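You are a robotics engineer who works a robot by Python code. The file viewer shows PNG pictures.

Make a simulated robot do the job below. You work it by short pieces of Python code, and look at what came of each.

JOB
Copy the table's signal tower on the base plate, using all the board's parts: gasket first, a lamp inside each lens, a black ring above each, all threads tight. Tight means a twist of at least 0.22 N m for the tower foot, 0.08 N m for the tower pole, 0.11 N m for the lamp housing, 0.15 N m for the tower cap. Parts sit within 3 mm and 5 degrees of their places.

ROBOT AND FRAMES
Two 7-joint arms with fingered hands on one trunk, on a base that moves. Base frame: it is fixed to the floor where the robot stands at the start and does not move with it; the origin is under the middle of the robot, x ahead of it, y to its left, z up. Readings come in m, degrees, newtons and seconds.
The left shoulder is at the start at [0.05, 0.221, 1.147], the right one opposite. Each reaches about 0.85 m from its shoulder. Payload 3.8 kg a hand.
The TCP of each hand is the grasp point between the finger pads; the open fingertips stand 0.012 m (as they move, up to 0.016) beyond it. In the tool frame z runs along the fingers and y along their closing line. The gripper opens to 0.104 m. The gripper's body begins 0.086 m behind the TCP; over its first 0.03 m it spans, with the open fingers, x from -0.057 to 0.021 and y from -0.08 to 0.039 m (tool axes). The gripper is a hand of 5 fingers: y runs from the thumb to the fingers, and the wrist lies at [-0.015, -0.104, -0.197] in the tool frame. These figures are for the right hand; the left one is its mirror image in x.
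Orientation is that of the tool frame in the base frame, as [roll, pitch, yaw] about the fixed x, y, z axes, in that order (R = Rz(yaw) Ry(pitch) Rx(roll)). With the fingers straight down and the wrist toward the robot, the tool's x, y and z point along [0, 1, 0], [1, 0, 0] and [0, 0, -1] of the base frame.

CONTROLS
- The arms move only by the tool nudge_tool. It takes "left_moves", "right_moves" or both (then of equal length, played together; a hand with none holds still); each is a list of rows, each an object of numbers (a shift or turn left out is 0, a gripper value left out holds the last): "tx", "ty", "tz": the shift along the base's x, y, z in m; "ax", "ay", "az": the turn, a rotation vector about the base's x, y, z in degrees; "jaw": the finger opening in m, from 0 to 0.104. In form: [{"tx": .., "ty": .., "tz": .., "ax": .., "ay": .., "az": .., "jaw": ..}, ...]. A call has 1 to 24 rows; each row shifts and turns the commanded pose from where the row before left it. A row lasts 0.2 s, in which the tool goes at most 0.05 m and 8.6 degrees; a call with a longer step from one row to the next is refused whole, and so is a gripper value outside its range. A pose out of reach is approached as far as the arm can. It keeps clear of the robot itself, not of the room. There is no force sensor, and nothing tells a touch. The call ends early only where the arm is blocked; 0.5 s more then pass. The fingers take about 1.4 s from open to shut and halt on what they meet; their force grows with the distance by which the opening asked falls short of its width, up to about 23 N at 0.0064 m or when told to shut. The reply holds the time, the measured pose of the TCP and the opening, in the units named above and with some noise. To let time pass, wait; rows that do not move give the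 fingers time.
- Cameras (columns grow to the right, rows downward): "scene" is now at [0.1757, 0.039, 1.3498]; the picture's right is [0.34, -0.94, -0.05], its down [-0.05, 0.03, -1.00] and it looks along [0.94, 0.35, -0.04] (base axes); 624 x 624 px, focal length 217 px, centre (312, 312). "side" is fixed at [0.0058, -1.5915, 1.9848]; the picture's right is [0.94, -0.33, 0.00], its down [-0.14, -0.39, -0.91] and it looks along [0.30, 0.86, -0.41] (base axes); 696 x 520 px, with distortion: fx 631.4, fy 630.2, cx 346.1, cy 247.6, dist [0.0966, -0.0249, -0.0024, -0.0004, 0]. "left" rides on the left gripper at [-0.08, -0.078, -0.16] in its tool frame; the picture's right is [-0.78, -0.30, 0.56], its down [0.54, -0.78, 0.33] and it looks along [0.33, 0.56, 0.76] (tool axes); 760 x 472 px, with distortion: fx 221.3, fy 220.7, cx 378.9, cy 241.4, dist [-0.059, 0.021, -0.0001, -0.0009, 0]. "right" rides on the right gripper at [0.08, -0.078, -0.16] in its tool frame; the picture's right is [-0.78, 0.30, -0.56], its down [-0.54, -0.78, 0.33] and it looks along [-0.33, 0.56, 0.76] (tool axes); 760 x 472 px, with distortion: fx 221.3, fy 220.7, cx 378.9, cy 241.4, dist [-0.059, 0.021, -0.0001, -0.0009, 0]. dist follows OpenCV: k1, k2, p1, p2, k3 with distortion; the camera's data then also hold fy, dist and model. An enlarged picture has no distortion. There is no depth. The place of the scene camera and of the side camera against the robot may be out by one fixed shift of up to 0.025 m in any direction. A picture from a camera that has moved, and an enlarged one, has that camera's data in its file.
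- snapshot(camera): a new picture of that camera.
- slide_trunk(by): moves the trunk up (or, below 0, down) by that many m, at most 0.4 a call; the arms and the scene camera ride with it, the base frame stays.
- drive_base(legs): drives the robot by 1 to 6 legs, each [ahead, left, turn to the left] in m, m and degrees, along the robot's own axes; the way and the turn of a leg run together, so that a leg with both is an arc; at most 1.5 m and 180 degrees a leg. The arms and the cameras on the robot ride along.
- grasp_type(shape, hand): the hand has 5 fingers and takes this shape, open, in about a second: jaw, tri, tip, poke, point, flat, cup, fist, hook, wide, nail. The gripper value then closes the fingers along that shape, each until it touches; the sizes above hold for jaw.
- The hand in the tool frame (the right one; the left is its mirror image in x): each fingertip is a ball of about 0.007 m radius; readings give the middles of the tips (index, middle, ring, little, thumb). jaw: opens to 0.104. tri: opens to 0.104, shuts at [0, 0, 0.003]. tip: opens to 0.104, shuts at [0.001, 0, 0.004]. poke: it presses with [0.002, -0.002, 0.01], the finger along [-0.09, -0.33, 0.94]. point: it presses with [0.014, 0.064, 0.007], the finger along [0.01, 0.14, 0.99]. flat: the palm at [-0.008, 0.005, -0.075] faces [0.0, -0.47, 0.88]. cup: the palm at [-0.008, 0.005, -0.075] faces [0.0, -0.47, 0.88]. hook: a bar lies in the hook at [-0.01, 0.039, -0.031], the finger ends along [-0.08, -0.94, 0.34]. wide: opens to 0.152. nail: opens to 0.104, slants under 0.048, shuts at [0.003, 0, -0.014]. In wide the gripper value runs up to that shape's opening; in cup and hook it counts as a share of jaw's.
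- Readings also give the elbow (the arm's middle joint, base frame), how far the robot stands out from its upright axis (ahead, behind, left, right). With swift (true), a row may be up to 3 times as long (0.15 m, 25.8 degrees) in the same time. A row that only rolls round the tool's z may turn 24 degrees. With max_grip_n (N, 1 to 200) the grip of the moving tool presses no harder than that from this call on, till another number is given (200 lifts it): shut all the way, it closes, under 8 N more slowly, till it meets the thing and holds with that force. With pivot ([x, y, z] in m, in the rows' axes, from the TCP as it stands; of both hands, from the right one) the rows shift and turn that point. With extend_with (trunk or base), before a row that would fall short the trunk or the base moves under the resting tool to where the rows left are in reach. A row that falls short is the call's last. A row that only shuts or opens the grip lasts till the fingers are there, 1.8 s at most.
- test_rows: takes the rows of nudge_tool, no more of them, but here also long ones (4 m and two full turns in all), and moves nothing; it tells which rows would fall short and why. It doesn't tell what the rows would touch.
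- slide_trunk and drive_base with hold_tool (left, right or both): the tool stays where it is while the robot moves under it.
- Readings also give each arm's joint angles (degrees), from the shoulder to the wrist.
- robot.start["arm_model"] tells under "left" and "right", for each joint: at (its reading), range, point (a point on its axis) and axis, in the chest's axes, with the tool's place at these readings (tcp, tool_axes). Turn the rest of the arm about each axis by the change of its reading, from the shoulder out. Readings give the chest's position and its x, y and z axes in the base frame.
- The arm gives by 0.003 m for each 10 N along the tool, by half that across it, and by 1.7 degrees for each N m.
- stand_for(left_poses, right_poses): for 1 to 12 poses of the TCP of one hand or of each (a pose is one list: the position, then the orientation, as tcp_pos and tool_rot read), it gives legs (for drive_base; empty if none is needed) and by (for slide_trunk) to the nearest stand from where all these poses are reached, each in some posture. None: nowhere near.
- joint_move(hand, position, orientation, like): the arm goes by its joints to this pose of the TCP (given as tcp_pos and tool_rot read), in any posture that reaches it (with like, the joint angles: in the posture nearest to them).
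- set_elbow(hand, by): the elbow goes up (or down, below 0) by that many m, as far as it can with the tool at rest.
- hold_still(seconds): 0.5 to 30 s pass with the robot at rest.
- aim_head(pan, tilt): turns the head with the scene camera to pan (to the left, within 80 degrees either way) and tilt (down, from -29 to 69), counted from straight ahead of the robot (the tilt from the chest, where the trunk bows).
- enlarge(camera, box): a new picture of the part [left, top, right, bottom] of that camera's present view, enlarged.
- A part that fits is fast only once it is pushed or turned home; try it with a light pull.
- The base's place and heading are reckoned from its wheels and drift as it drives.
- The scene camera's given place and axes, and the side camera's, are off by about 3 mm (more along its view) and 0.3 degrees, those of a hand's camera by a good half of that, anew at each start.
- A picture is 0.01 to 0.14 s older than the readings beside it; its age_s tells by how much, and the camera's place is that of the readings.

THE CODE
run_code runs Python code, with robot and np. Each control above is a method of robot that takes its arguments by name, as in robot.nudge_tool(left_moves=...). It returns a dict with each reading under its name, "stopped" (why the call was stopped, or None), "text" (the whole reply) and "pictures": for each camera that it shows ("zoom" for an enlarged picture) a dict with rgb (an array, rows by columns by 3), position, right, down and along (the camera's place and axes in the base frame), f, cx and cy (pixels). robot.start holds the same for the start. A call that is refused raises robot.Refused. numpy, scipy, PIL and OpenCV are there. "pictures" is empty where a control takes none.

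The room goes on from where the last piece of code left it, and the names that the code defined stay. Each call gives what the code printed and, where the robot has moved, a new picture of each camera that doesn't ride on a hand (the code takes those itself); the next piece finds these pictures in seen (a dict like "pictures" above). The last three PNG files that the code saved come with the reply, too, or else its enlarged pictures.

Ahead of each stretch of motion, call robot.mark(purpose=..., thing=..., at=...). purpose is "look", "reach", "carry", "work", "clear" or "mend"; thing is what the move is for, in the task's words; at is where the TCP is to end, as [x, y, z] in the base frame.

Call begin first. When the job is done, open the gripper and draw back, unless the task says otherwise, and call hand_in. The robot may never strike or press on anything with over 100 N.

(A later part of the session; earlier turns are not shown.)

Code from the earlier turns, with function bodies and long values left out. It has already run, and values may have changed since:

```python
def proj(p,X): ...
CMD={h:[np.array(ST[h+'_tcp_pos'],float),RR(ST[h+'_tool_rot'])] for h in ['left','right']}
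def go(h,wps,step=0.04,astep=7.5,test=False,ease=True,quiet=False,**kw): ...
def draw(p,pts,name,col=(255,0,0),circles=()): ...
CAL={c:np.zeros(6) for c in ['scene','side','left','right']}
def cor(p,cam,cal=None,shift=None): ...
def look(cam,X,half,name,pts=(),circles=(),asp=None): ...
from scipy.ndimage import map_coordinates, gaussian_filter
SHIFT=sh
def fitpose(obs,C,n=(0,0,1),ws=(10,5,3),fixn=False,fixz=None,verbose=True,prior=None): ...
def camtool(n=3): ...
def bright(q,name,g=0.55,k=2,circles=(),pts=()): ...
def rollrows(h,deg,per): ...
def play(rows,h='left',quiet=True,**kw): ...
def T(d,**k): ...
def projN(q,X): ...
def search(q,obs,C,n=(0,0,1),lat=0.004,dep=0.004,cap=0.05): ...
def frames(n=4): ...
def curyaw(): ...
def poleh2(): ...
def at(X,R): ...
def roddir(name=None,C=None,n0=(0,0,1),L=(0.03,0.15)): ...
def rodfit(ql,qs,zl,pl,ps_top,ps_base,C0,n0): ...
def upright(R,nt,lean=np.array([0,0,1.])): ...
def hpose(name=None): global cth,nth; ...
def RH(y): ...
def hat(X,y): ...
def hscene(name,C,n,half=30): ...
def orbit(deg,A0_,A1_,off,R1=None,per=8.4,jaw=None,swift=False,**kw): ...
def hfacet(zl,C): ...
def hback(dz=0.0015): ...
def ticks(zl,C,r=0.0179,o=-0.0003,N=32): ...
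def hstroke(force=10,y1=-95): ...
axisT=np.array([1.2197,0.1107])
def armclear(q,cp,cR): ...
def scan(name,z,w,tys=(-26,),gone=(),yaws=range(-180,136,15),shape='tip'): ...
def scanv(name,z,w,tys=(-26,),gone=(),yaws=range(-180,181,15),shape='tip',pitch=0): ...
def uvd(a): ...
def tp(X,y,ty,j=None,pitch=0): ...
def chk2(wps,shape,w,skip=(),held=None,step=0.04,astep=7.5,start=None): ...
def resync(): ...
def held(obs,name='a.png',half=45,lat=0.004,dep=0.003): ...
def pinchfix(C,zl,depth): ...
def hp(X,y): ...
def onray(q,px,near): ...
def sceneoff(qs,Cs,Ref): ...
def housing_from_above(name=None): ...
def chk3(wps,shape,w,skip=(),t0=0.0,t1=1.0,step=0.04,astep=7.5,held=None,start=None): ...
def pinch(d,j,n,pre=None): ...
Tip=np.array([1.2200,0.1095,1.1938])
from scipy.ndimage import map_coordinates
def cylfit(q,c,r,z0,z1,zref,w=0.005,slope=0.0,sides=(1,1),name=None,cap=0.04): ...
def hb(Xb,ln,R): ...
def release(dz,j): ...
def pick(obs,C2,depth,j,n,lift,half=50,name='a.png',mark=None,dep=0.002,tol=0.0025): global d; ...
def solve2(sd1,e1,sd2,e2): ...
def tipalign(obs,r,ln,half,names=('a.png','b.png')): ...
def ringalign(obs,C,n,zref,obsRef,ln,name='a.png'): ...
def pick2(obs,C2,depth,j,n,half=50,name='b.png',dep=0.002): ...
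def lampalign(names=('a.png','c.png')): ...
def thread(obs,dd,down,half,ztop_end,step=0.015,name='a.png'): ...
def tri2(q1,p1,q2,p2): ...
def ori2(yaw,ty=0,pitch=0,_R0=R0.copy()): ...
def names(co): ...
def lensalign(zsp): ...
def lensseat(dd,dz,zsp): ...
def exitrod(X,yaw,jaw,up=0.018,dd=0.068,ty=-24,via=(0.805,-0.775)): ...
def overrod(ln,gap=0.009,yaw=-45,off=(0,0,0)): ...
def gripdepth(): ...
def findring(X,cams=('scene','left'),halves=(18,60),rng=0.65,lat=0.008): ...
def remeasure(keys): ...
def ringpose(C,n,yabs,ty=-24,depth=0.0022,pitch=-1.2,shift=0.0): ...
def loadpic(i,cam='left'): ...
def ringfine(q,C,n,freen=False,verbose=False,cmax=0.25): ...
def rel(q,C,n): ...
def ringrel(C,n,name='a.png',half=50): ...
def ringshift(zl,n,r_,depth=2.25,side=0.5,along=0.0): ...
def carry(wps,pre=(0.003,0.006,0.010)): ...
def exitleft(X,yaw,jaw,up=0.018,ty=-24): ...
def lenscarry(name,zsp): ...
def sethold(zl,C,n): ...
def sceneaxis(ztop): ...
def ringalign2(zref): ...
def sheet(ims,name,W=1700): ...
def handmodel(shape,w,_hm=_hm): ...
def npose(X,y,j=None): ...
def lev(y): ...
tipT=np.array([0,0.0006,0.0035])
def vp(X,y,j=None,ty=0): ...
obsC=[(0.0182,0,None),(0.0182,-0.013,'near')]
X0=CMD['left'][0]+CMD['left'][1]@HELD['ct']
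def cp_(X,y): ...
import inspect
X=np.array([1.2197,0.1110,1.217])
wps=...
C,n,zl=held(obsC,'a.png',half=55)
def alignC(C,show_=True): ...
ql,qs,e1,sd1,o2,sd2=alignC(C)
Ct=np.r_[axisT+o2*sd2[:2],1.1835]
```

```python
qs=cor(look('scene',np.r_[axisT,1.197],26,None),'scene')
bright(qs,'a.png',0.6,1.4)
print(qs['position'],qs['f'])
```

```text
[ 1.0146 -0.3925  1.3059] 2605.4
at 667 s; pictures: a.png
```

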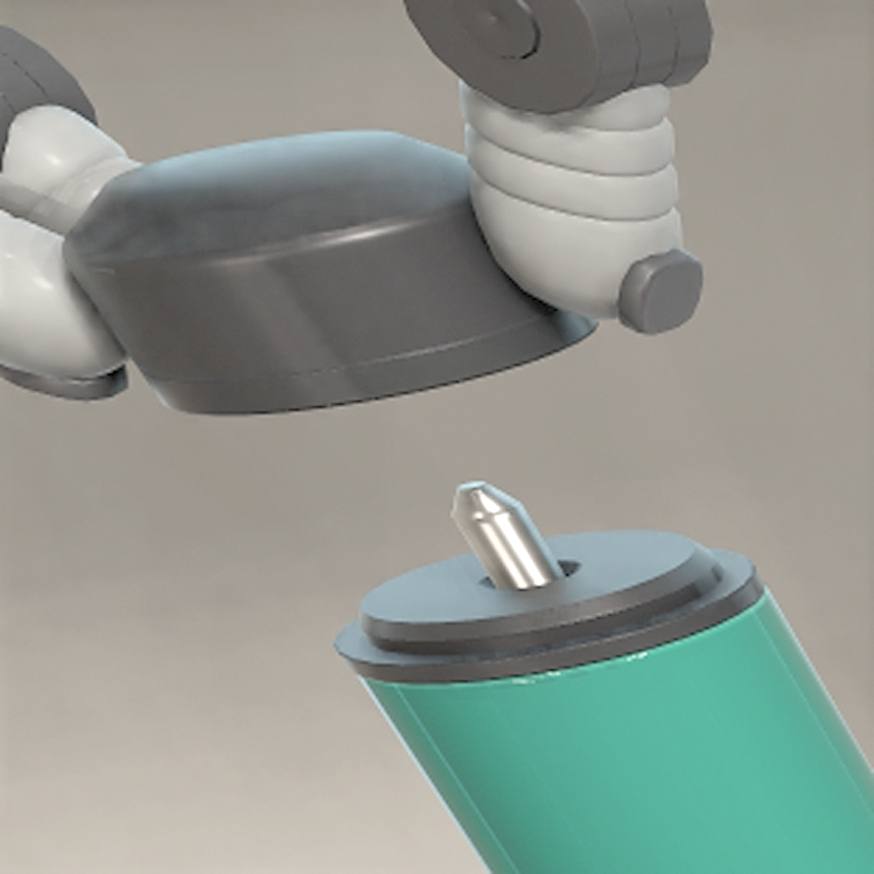

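```python
def scenepair(zcap,name='a.png',half=26,zc=1.197):
    qs=cor(look('scene',np.r_[axisT,zc],half,None),'scene')
    oC=[(0.0182,-0.013,'near'),(0.0182,0,'near')]
    Cc,s=search(qs,oC,np.r_[axisT+[0.001,0],zcap],lat=0.003,dep=0)
    oR=[(0.0183,0,'near'),(0.0183,-0.002,'near'),(0.0145,0.0027,None)]
    Cr,s2=search(qs,oR,np.r_[axisT+[0.001,0],1.1805],lat=0.003,dep=0)
    v=Cr-np.array(qs['position']); v[2]=0; v/=np.linalg.norm(v); sd=np.array([v[1],-v[0],0])
    # bring both to the same depth along the line of sight
    def at(Cx):
        o=np.array(qs['position']); d=Cx-o; return o+d*((np.r_[axisT,0]-o)@v)/(d@v)
    a,b=at(Cc),at(Cr)
    print('cap',a,round(s,2),'ring',b,round(s2,2),'ring-cap sideways mm',round((b-a)@sd*1000,2),'rim-flange mm',round((a[2]-b[2])*1000,2))
    if name: bright(qs,name,0.6,1.4,circles=[(Cc+[0,0,o],r,(0,0,1)) for r,o,_ in oC]+[(Cr+[0,0,o],r,(0,0,1)) for r,o,_ in oR])
    return (b-a)@sd,sd,a,b
e2,sd2,a_,b_=scenepair(1.218)
d=solve2(sd1,e1,sd2,e2); print(d*1000)
```

```text
cap [1.2191 0.1109 1.2182] 0.76 ring [1.2203 0.1105 1.1807] 0.9 ring-cap sideways mm 1.3 rim-flange mm 37.43
[ 1.1181 -0.7089  0.    ]
at 667 s; pictures: a.png
```

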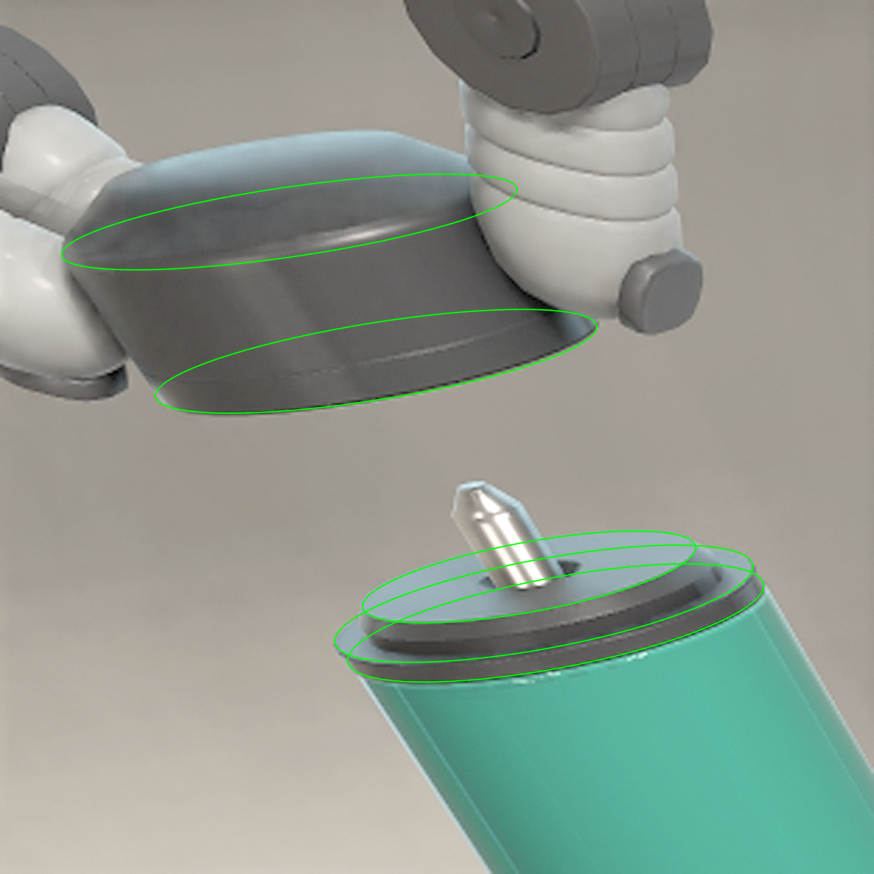

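```python
P_,R_=CMD['left']
robot.mark(purpose='carry',thing='tower cap',at=[float(v) for v in P_+d+[0,0,-0.021]])
play([T([d[0]*0.6,d[1]*0.6,-0.004]),T([d[0]*0.4,d[1]*0.4,-0.006]),T([0,0,-0.003])],quiet=False)
C,n,zl=held(obsC,'b.png',half=55)
ql,qs,e1,sd1,o2,sd2=alignC(C,False)
e2,sd2,a_,b_=scenepair(1.205)
d=solve2(sd1,e1,sd2,e2); print(d*1000)
```

```text
left t 668.3 P [1.2218 0.11   1.2023] dP(mm) [-0.2  0.1 -0. ] dR [-0.04 -0.28 -0.8 ] gap 0.0312 q [-23.8, 142.5, 23.9, 77.2, 104.8, -105.4, 118.9] el [0.9429, -0.0303, 1.3996]
pose [1.2218 0.1145 1.2048] tilt(deg) x,y [-0.2  1. ] inl 69 / 84
part [1.2218 0.1145 1.2048] score 0.86 in tool [ 0.0006  0.0013 -0.0023] tips-part(mm) [[-4.6, 22.9, -6.1], [14.3, -18.7, -5.0]]
axis in tool 0.8 0.8
left: tower off 3.55 sd [0.1  0.99 0.  ] score 0.66  tower-cap -0.42
scene: tower off 1.0 sd [ 0.93 -0.38  0.  ] score 0.77
cap [1.2208 0.1102 1.2051] 0.75 ring [1.2203 0.1105 1.1807] 0.9 ring-cap sideways mm -0.58 rim-flange mm 24.38
[-0.7677 -0.3403  0.    ]
at 668 s; pictures: scene, side, b.png, a.png
```

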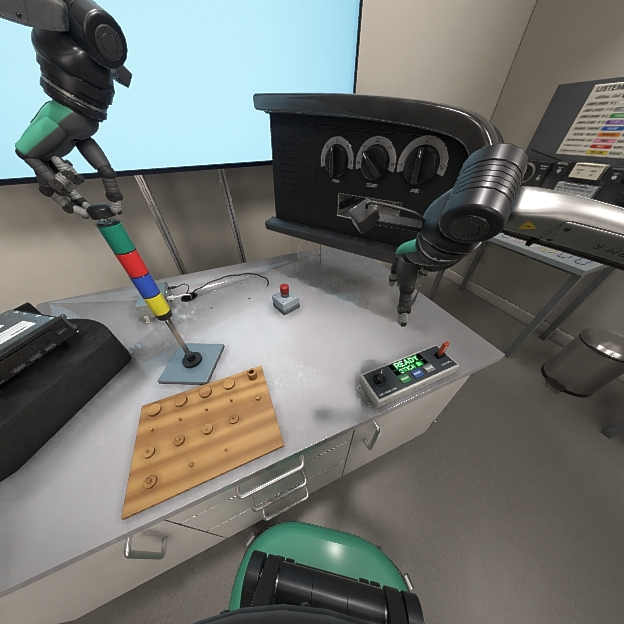

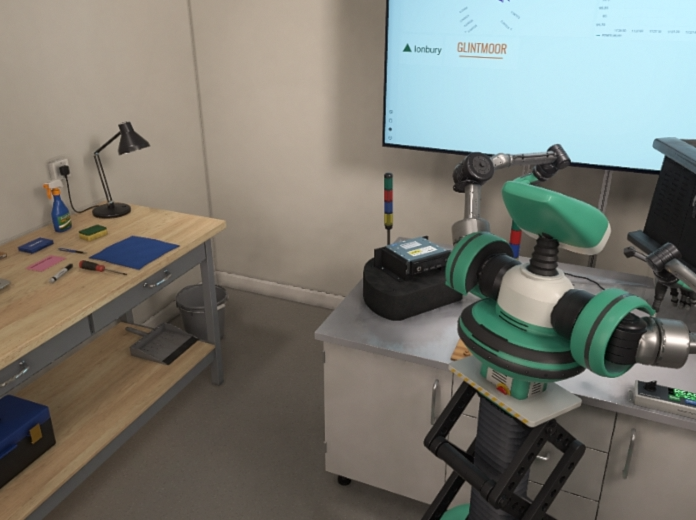

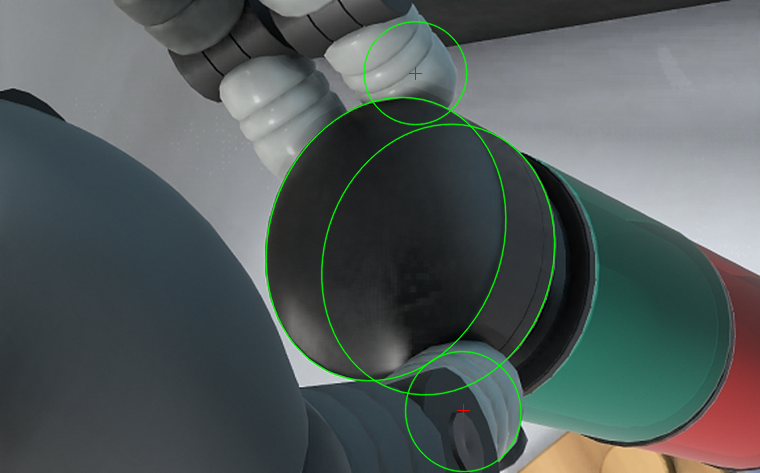

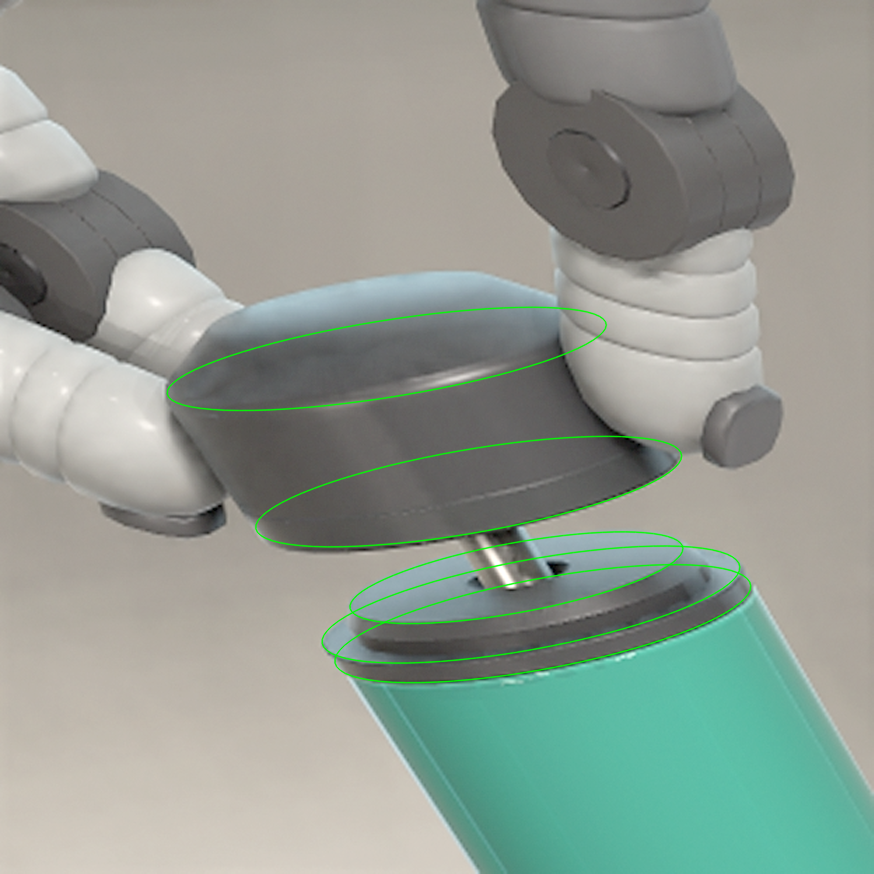

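```python
play([T([-0.0006,-0.0002,-0.002]),T([0,0,-0.0025]),T([0,0,-0.0015])],quiet=False)
C,n,zl=held(obsC,'b.png',half=55)
ql,qs,e1,sd1,o2,sd2=alignC(C,False)
e2,sd2,a_,b_=scenepair(1.199,zc=1.19)
d=solve2(sd1,e1,sd2,e2); print(d*1000)
```

```text
left t 669.2 P [1.2223 0.1109 1.1963] dP(mm) [ 0.9  1.2 -0. ] dR [-0.04 -0.28 -0.8 ] gap 0.0292 q [-23.9, 142.0, 23.7, 78.2, 104.7, -104.9, 119.7] el [0.9446, -0.0295, 1.396]
pose [1.221  0.1132 1.1997] tilt(deg) x,y [0.4 0.8] inl 75 / 95
part [1.221  0.1132 1.1997] score 0.85 in tool [ 0.0003  0.0003 -0.0029] tips-part(mm) [[-5.4, 23.6, -6.7], [13.4, -18.0, -5.7]]
axis in tool 1.1 0.4
left: tower off 3.15 sd [0.11 0.99 0.  ] score 0.63  tower-cap 0.54
scene: tower off 1.05 sd [ 0.93 -0.38  0.  ] score 0.77
cap [1.2205 0.1104 1.198 ] 0.82 ring [1.2204 0.1104 1.1805] 0.74 ring-cap sideways mm -0.07 rim-flange mm 17.44
[0.1384 0.5232 0.    ]
at 669 s; pictures: scene, side, b.png, a.png
```

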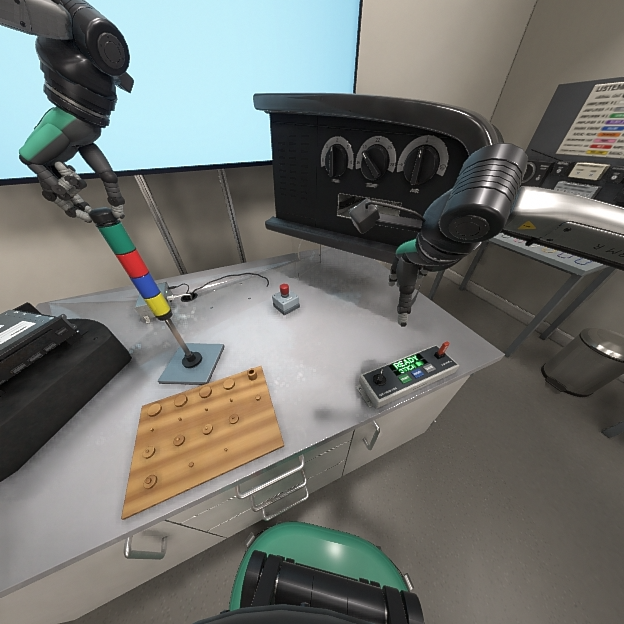

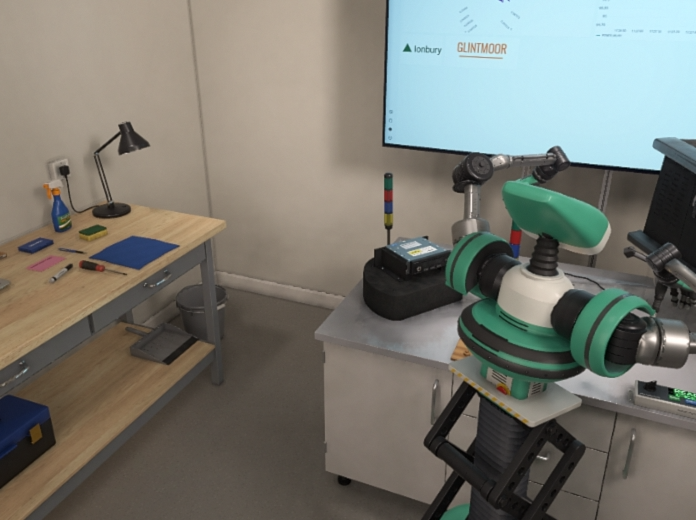

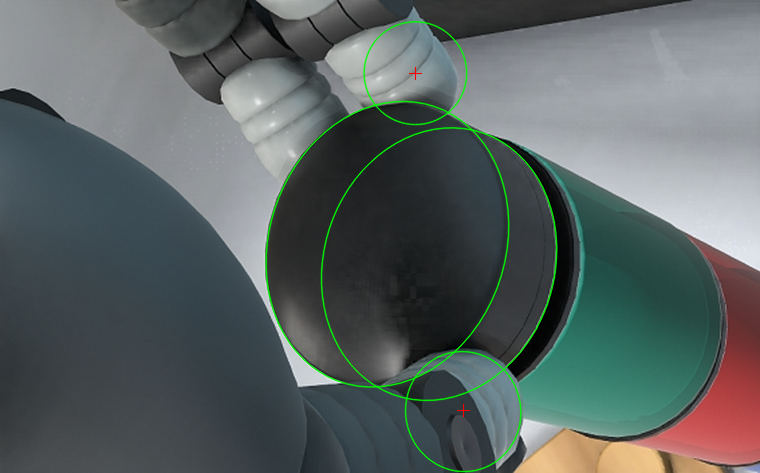

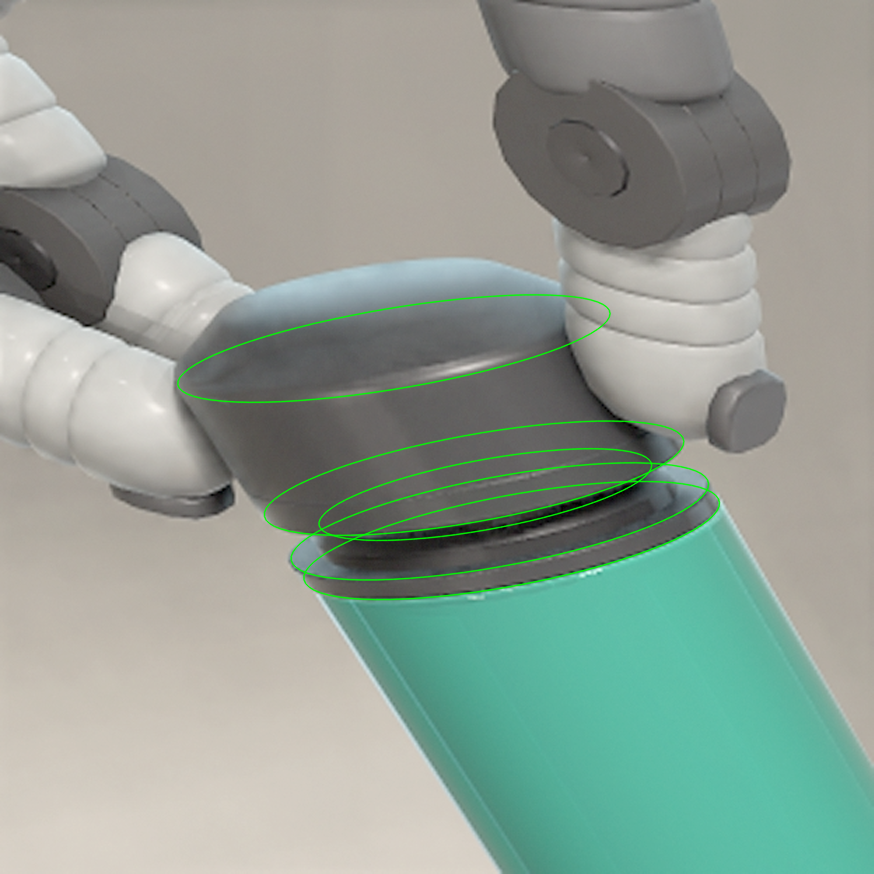

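```python
def gapC(zc,name='a.png'):
    qs=cor(look('scene',np.r_[axisT,1.19],26,None),'scene')
    out=[]
    Cc,s=search(qs,[(0.0182,-0.013,'near'),(0.0182,0,'near')],np.r_[axisT+[0.001,0],zc],lat=0.002,dep=0)
    Cr,s2=search(qs,[(0.0183,-0.002,'near')],np.r_[axisT+[0.001,0],1.1806],lat=0.0012,dep=0)
    o2,sd2,sl2,sc2=cylfit(qs,axisT,0.0183,1.160,1.175,1.18,w=0.008)
    o=np.array(qs['position']); v=Cr-o; v[2]=0; v/=np.linalg.norm(v)
    at=lambda Cx:o+(Cx-o)*((np.r_[axisT,0]-o)@v)/((Cx-o)@v)
    a,b=at(Cc),at(Cr)
    print('cap',a,round(s,2),'ring',b,round(s2,2),'gap mm',round((a[2]-b[2]-0.013)*1000,2),'tower off',round(o2*1000,2))
    if name: bright(qs,name,0.6,1.4)
    return qs
q0=gapC(1.198,None)
play([T([0,0.0002,-0.001]),T([0,0,-0.001])],quiet=False)
q1=gapC(1.197)
C,n,zl=held(obsC,'b.png',half=55)
```

```text
cap [1.2205 0.1104 1.198 ] 0.82 ring [1.2205 0.1104 1.1806] 1.0 gap mm 4.45 tower off 1.05
left t 669.9 P [1.2225 0.1111 1.1958] dP(mm) [1.1 1.2 1.5] dR [ 0.02 -0.36 -0.8 ] gap 0.0292 q [-24.0, 142.0, 23.7, 78.2, 104.6, -104.8, 119.7] el [0.9446, -0.0295, 1.396]
cap [1.2204 0.1104 1.1981] 0.8 ring [1.2203 0.1104 1.1807] 1.0 gap mm 4.42 tower off 0.9
pose [1.2211 0.1132 1.1993] tilt(deg) x,y [0.4 0.5] inl 77 / 88
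part [1.2211 0.1132 1.1993] score 0.85 in tool [ 0.0005  0.0002 -0.0031] tips-part(mm) [[-5.3, 23.7, -6.8], [13.5, -17.9, -5.9]]
axis in tool 1.0 0.2
at 670 s; pictures: scene, side, a.png, b.png
```

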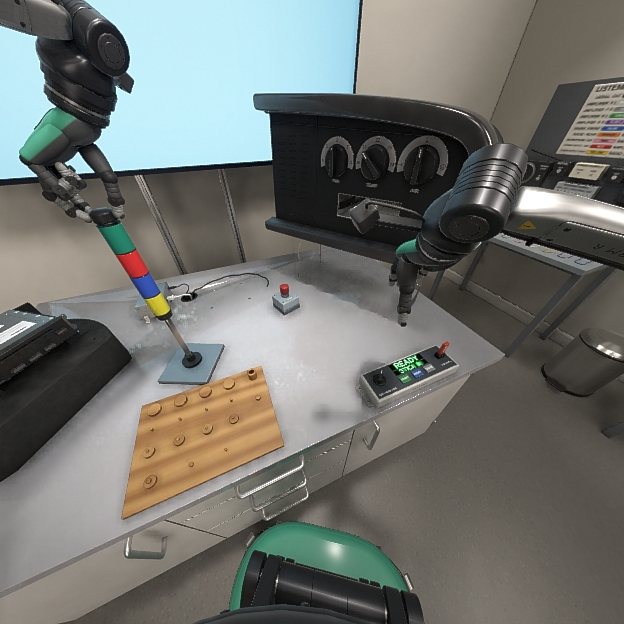

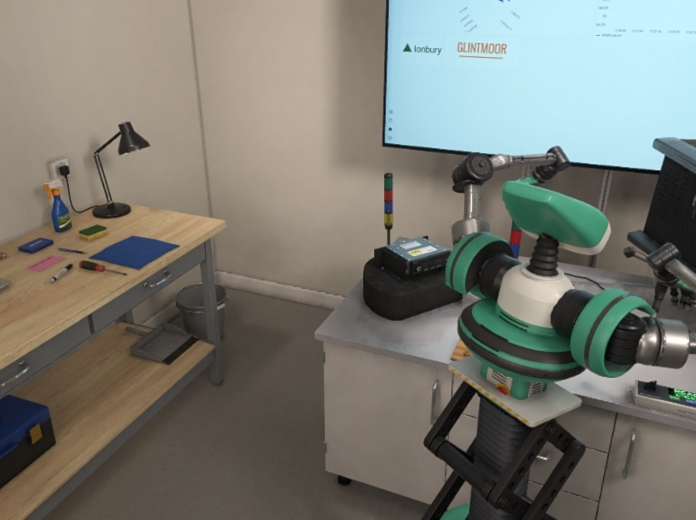

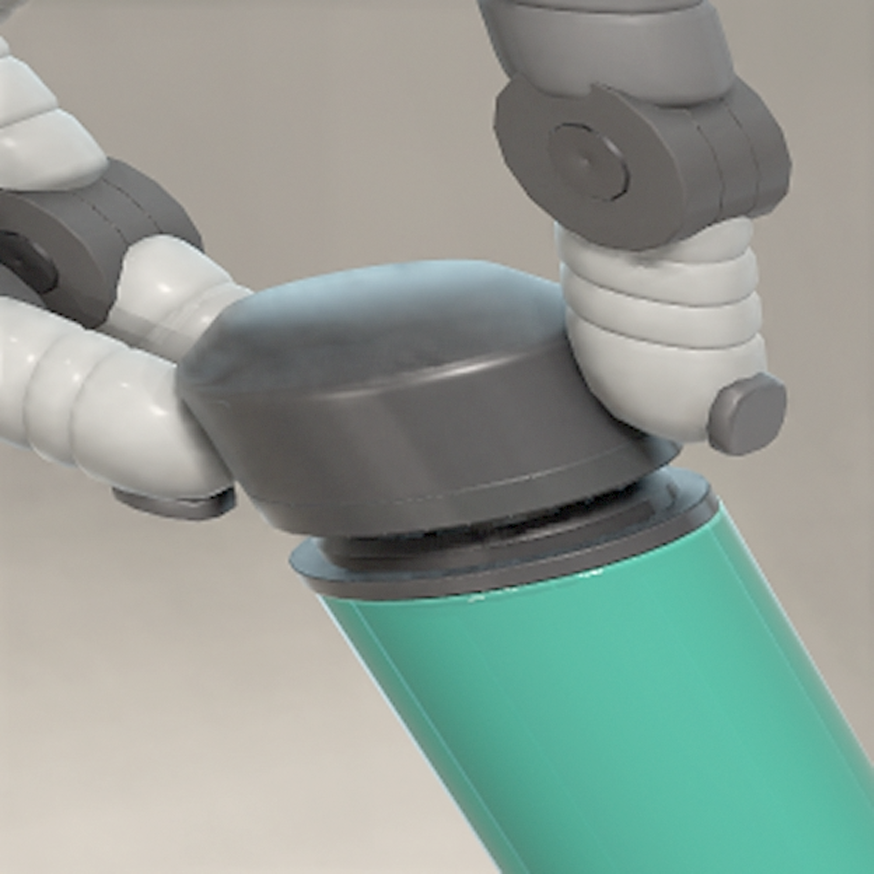

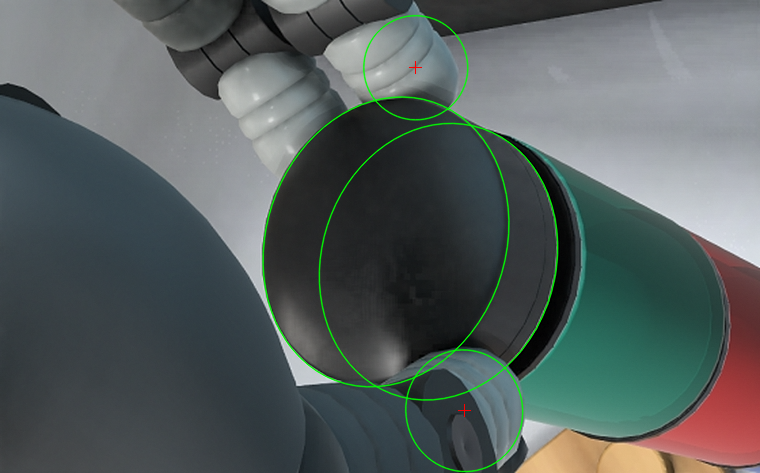

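```python
print(tipT,CAL,SHIFT,CMD['left'],curyaw())
print(camtool(6))
```

```text
[0.     0.0006 0.0035] {'scene': array([-0.0012,  0.0004,  0.0019,  0.003 , -0.0031,  0.004 ]), 'side': array([ 0.0001, -0.0003, -0.0004, -0.0002,  0.0008,  0.0011]), 'left': array([ 0.001 , -0.0009,  0.001 ,  0.0017,  0.0028, -0.0002]), 'right': array([-0., -0., -0.,  0., -0., -0.])} [ 0.0017  0.0007 -0.0222] [array([1.2214, 0.1099, 1.1943]), array([[-0.7912, -0.6115,  0.    ],
       [-0.6115,  0.7912,  0.    ],
       [ 0.    ,  0.    , -1.    ]])] 80.0
(array([1.2216, 0.1134, 1.1962]), array([[-0.8006, -0.5992,  0.0058],
       [-0.5991,  0.8006,  0.0036],
       [-0.0068, -0.0006, -1.    ]]))
at 670 s; pictures: none, as the robot has not moved
```

```python
robot.mark(purpose='work',thing='tower cap',at=[float(v) for v in CMD['left'][0]])
play(rollrows('left',-90,10),quiet=False)
q1=gapC(1.1978)
C,n,zl=held(obsC,'b.png',half=55)
```

```text
left t 672.3 P [1.2208 0.1112 1.1961] dP(mm) [-0.6  1.3  1.8] dR [-0.26  0.18 -0.6 ] gap 0.0291 q [3.3, 107.5, 21.0, 101.0, 88.6, -75.8, 39.3] el [0.8156, 0.0464, 1.2971]
cap [1.2208 0.1102 1.1978] 0.68 ring [1.2211 0.1101 1.1806] 1.0 gap mm 4.16 tower off 1.9
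pose [1.2217 0.1127 1.1979] tilt(deg) x,y [-0.7 -0.9] inl 73 / 78
part [1.2217 0.1127 1.1979] score 0.82 in tool [ 0.0004 -0.0004 -0.0029] tips-part(mm) [[22.2, 5.8, -6.9], [-17.4, -13.2, -5.7]]
axis in tool 0.6 -1.4
at 672 s; pictures: scene, side, a.png, b.png
```

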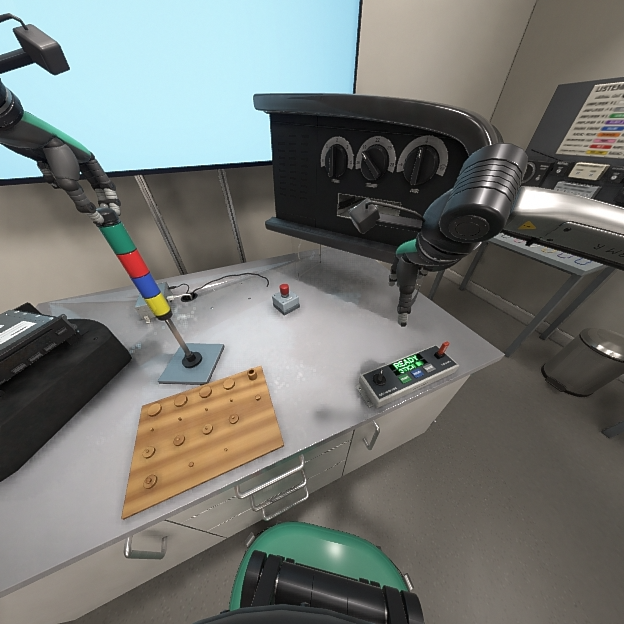

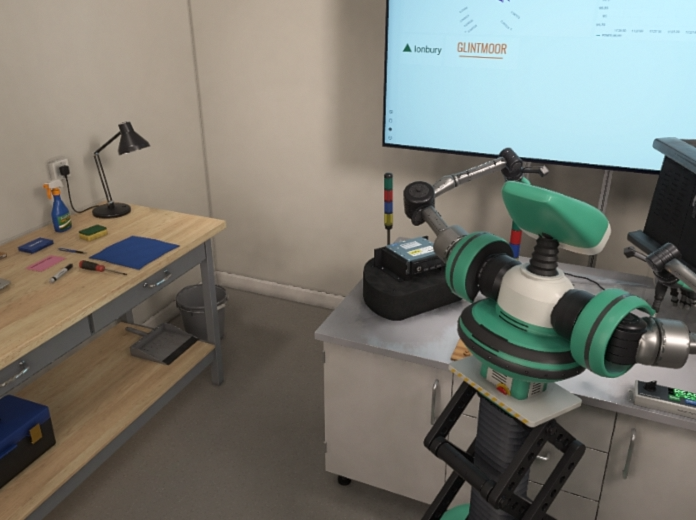

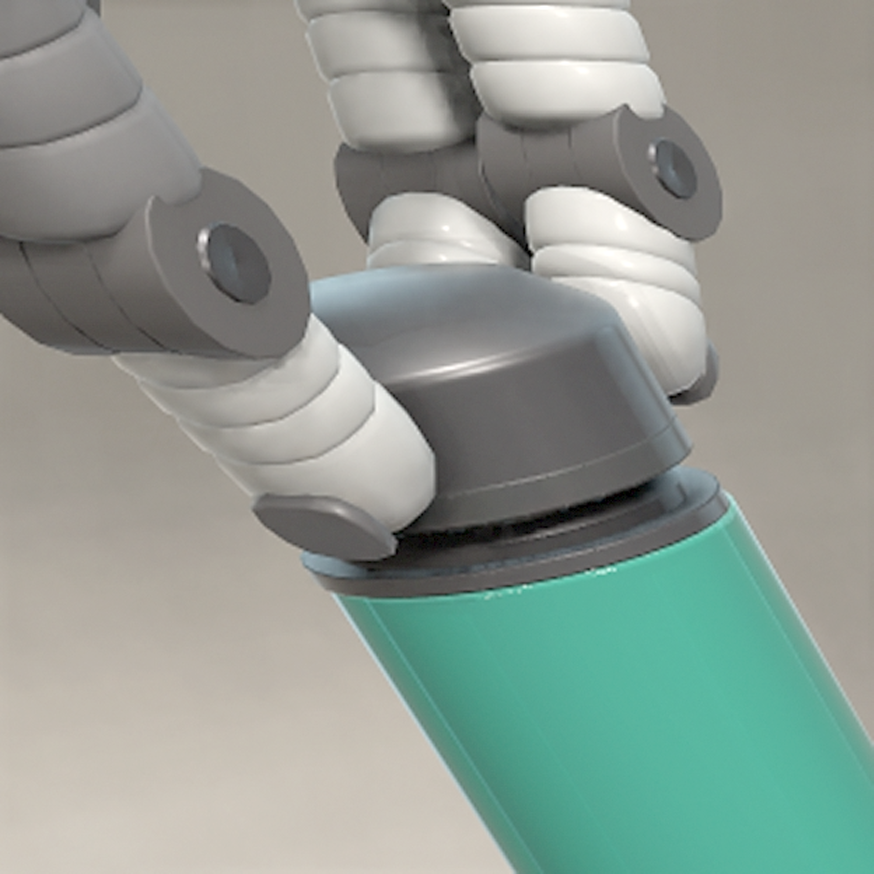

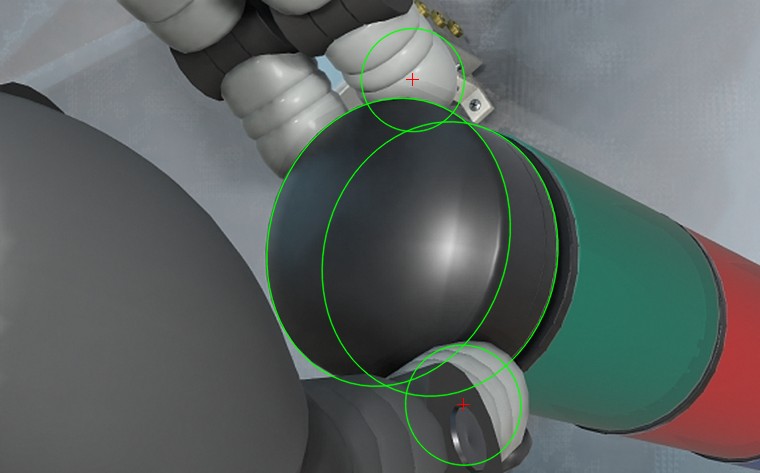

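```python
rows=[dict(tx=-0.0004,ty=0.0002,az=-5.0),dict(tx=-0.0004,ty=0.0001,az=-8.0)]+[dict(az=-14.0)]*6+[dict(az=-8.0)]
play(rows,quiet=False); print(curyaw())
q1=gapC(1.1973)
C,n,zl=held(obsC,'b.png',half=55)
```

```text
left t 674.6 P [1.2212 0.1109 1.1956] dP(mm) [0.6 0.7 1.3] dR [ 0.02 -0.32 -0.6 ] gap 0.0291 q [-38.0, 123.8, 42.3, 50.0, 150.2, -102.9, -89.5] el [0.9254, 0.0336, 1.3202]
-115.0
cap [1.2209 0.1102 1.1973] 0.71 ring [1.2213 0.11   1.1803] 1.0 gap mm 4.01 tower off 2.2
pose [1.2172 0.1111 1.1973] tilt(deg) x,y [-0.1  0.1] inl 74 / 84
part [1.2172 0.1111 1.1973] score 0.81 in tool [ 0.0001 -0.0003 -0.0029] tips-part(mm) [[-0.3, -23.8, -6.4], [-7.9, 20.5, -5.7]]
axis in tool -0.1 -0.1
at 675 s; pictures: scene, side, a.png, b.png
```

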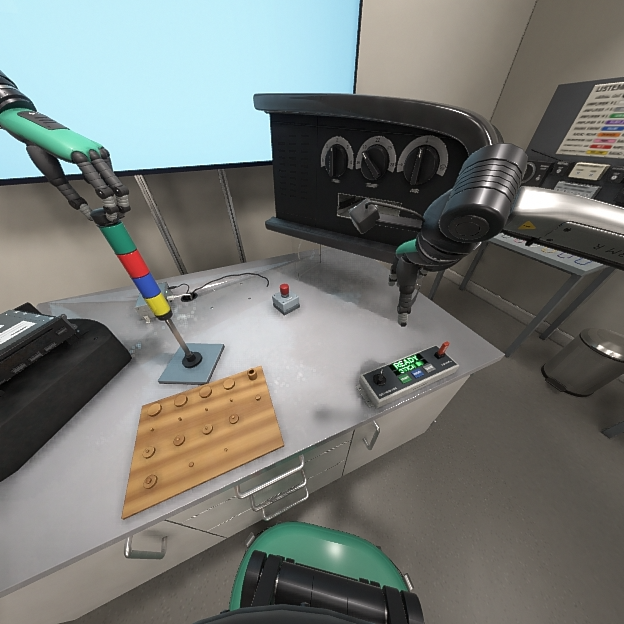

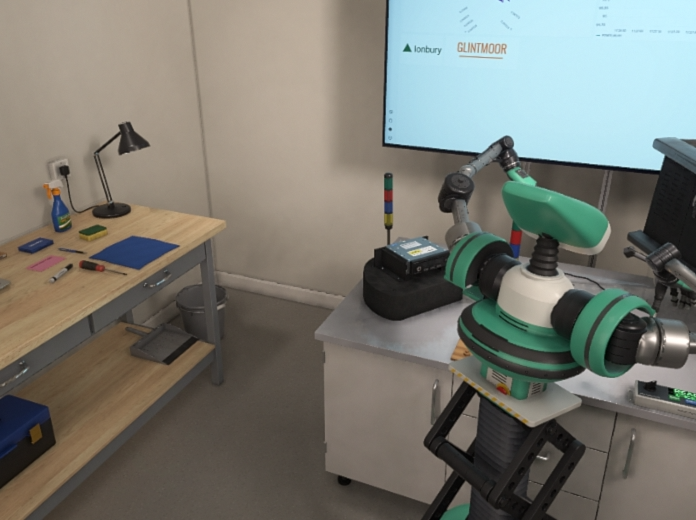

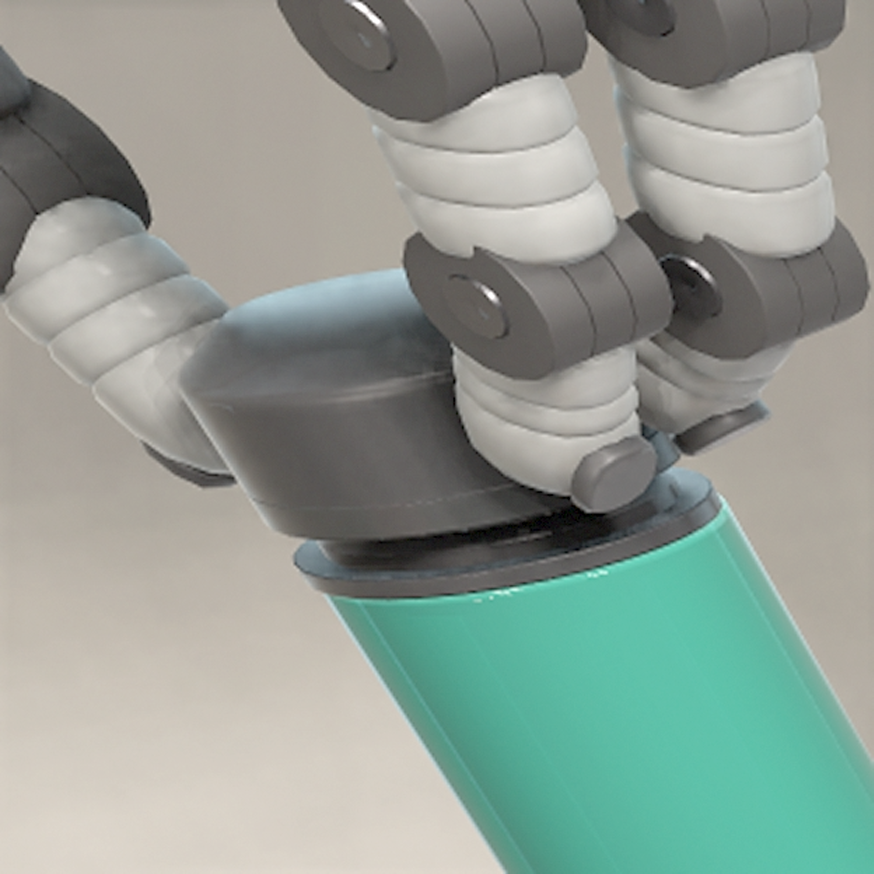

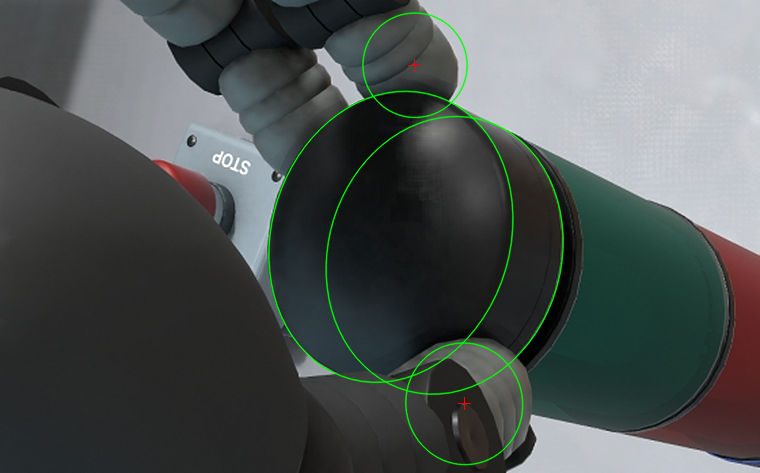

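```python
PA=np.array([1.2212,0.1100,1.1943]); PB=np.array([1.2195,0.1106,1.1935])
def back(Pend,jopen=0.050,deg=195):
    play([dict(jaw=jopen)])
    orbit(deg,CMD['left'][0].copy(),Pend,np.zeros(3),per=20,swift=True)
back(PA); print(curyaw())
q1=gapC(1.1973)
C,n,zl=held(obsC,'b.png',half=55)
```

```text
left t 679.8 P [1.2207 0.1103 1.1951] dP(mm) [-0.5  0.3  0.8] dR [-0.24 -0.18 -0.4 ] gap 0.05 q [-24.1, 141.7, 24.3, 77.5, 104.5, -105.7, 119.6] el [0.9457, -0.0275, 1.3956]
80.00000000000023
cap [1.2197 0.1107 1.1974] 0.87 ring [1.2201 0.1105 1.1803] 1.0 gap mm 4.11 tower off 0.95
pose [1.221  0.112  1.1991] tilt(deg) x,y [0.  0.1] inl 95 / 104
part [1.221  0.112  1.1991] score 0.98 in tool [ 0.0016 -0.0008 -0.0037] tips-part(mm) [[-11.0, 32.0, -7.3], [21.2, -25.4, -6.5]]
axis in tool 0.3 -0.2
at 680 s; pictures: scene, side, a.png, b.png
```

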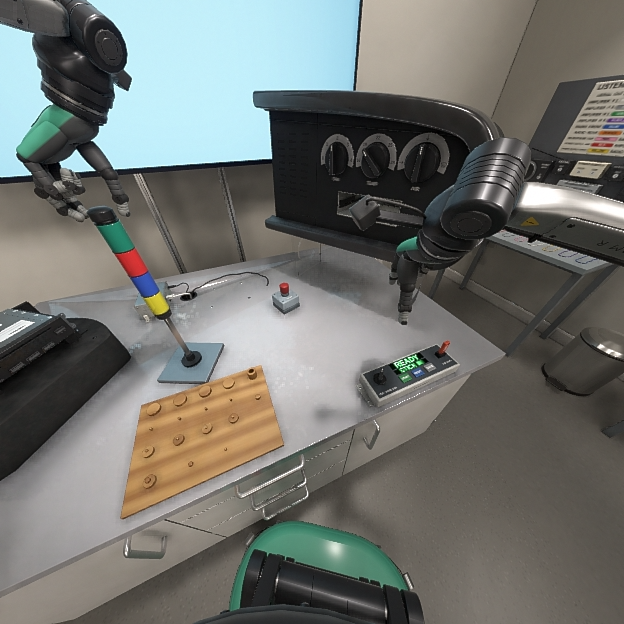

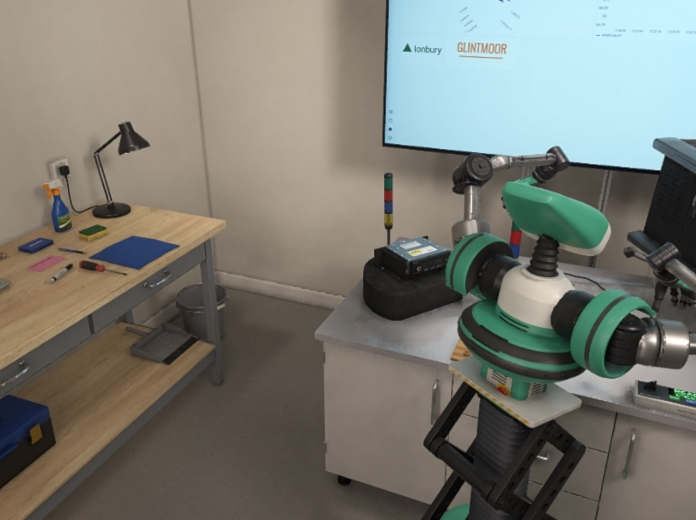

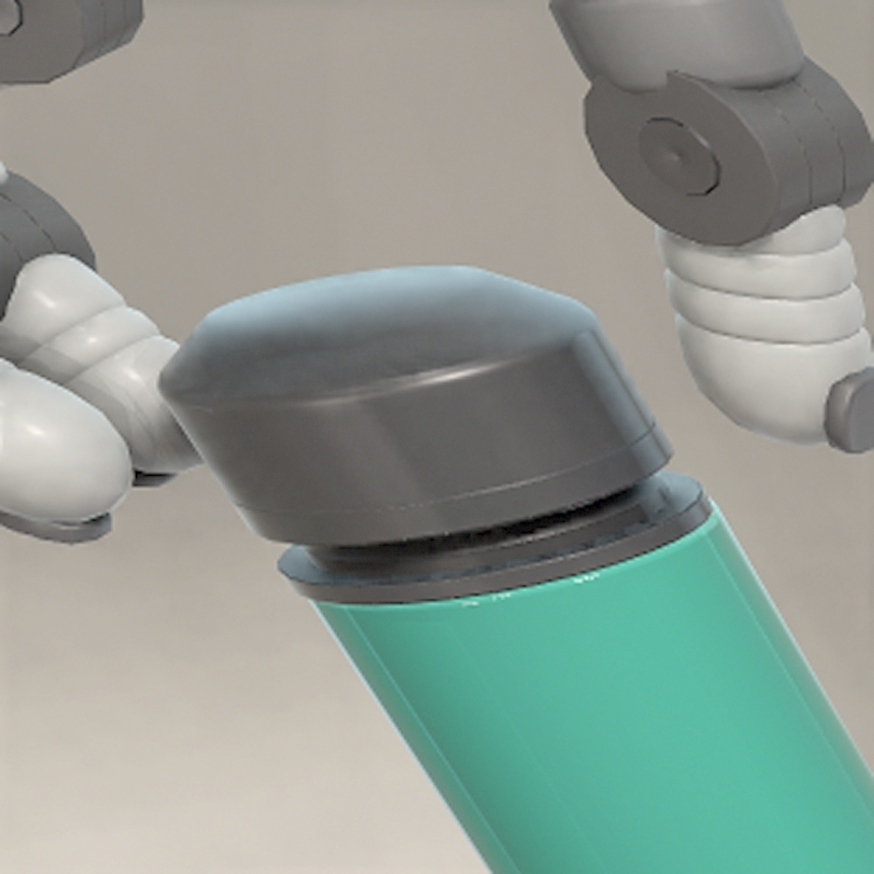

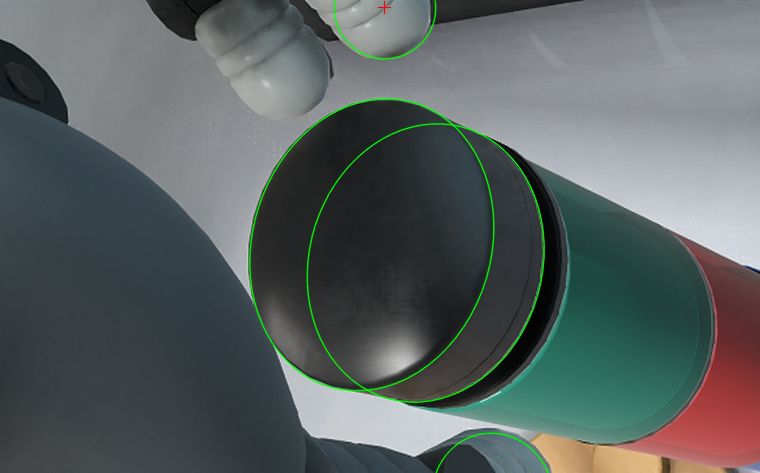

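```python
def gapprof(name=None,a0=-25,a1=15):
    ims=[]
    qs=cor(look('scene',np.r_[axisT,1.19],26,None),'scene')
    o2,sd,_,_=cylfit(qs,axisT,0.0183,1.160,1.175,1.18,w=0.008); c=np.r_[axisT,0]+o2*sd
    v=np.array(qs['position'])-c; v[2]=0; v/=np.linalg.norm(v); sd=np.array([-v[1],v[0],0])
    an=np.radians(np.linspace(a0,a1,40)); z=np.arange(1.174,1.202,0.00002)
    Xs=c+0.0183*(np.cos(an)[:,None,None]*v+np.sin(an)[:,None,None]*sd)+z[None,:,None]*np.array([0,0,1.])
    p=projN(qs,Xs); im=qs['rgb'].astype(float)
    I=np.stack([map_coordinates(im[...,k],[p[...,1]-0.5,p[...,0]-0.5],order=3,mode='nearest') for k in range(3)],-1).mean(0)
    g=gaussian_filter(I[:,1]-I[:,0],6,order=1); zl_=z[g.argmin()]
    L=I.mean(1); d=gaussian_filter(L,6,order=1)*50
    pk=[i for i in range(1,len(z)-1) if abs(d[i])>abs(d[i-1]) and abs(d[i])>=abs(d[i+1]) and abs(d[i])>8]
    print('lens top',round(zl_,5),'edges over it (mm, strength):',[(round((z[i]-zl_)*1000,2),int(d[i])) for i in pk if z[i]>zl_+0.0005],'tower off',round(o2*1000,2))
    if name: bright(qs,name,0.6,1.4)
gapprof()
def stroke(PA_,PB_,deg=-195,n=9,per=15,pre=None):
    if pre is not None: play([T(pre)])
    play([dict(jaw=0.025)],max_grip_n=n)
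    orbit(deg,CMD['left'][0].copy(),PB_,np.zeros(3),per=per,swift=True)
PA=np.array([1.2210,0.1089,1.1948]); PB=np.array([1.2192,0.1104,1.1938])
d=PA-CMD['left'][0]
play([dict(tx=float(d[0]),ty=float(d[1]),tz=float(d[2]),jaw=0.040),dict(jaw=0.025)],max_grip_n=9)
gapprof()
orbit(-195,CMD['left'][0].copy(),PB,np.zeros(3),per=14,swift=True)
gapprof('a.png',-50,-15)
C,n,zl=held(obsC,'b.png',half=55)
```

```text
lens top 1.17834 edges over it (mm, strength): [(np.float64(1.64), 23), (np.float64(2.02), -55), (np.float64(3.74), -12), (np.float64(4.1), 38), (np.float64(4.52), -67), (np.float64(6.14), 79), (np.float64(9.08), 32), (np.float64(9.48), -31), (np.float64(19.5), 58), (np.float64(19.98), -52), (np.float64(20.58), -49)] tower off 0.9
lens top 1.17788 edges over it (mm, strength): [(np.float64(1.62), 23), (np.float64(2.02), -58), (np.float64(3.72), -12), (np.float64(4.08), 39), (np.float64(4.52), -68), (np.float64(6.12), 78), (np.float64(9.08), 33), (np.float64(9.46), -32), (np.float64(19.46), 57), (np.float64(19.96), -54), (np.float64(20.56), -49)] tower off 1.75
left t 684.4 P [1.2205 0.1122 1.1943] dP(mm) [1.3 1.8 0.5] dR [-0.05 -0.13 -0.6 ] gap 0.0307 q [-37.8, 123.9, 42.2, 49.8, 150.3, -103.3, -89.3] el [0.9325, 0.0343, 1.3186]
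lens top 1.17778 edges over it (mm, strength): [(np.float64(1.52), 8), (np.float64(1.9), -15), (np.float64(2.64), -29), (np.float64(3.98), -8), (np.float64(5.78), 50), (np.float64(18.82), 19)] tower off 0.6
pose [1.2186 0.1104 1.1974] tilt(deg) x,y [-0.5 -0.2] inl 77 / 87
part [1.2186 0.1104 1.1974] score 0.86 in tool [-0.0001 -0.001  -0.0033] tips-part(mm) [[0.3, -24.4, -6.9], [-7.4, 20.7, -5.8]]
axis in tool 0.7 0.1
at 684 s; pictures: scene, side, a.png, b.png
```

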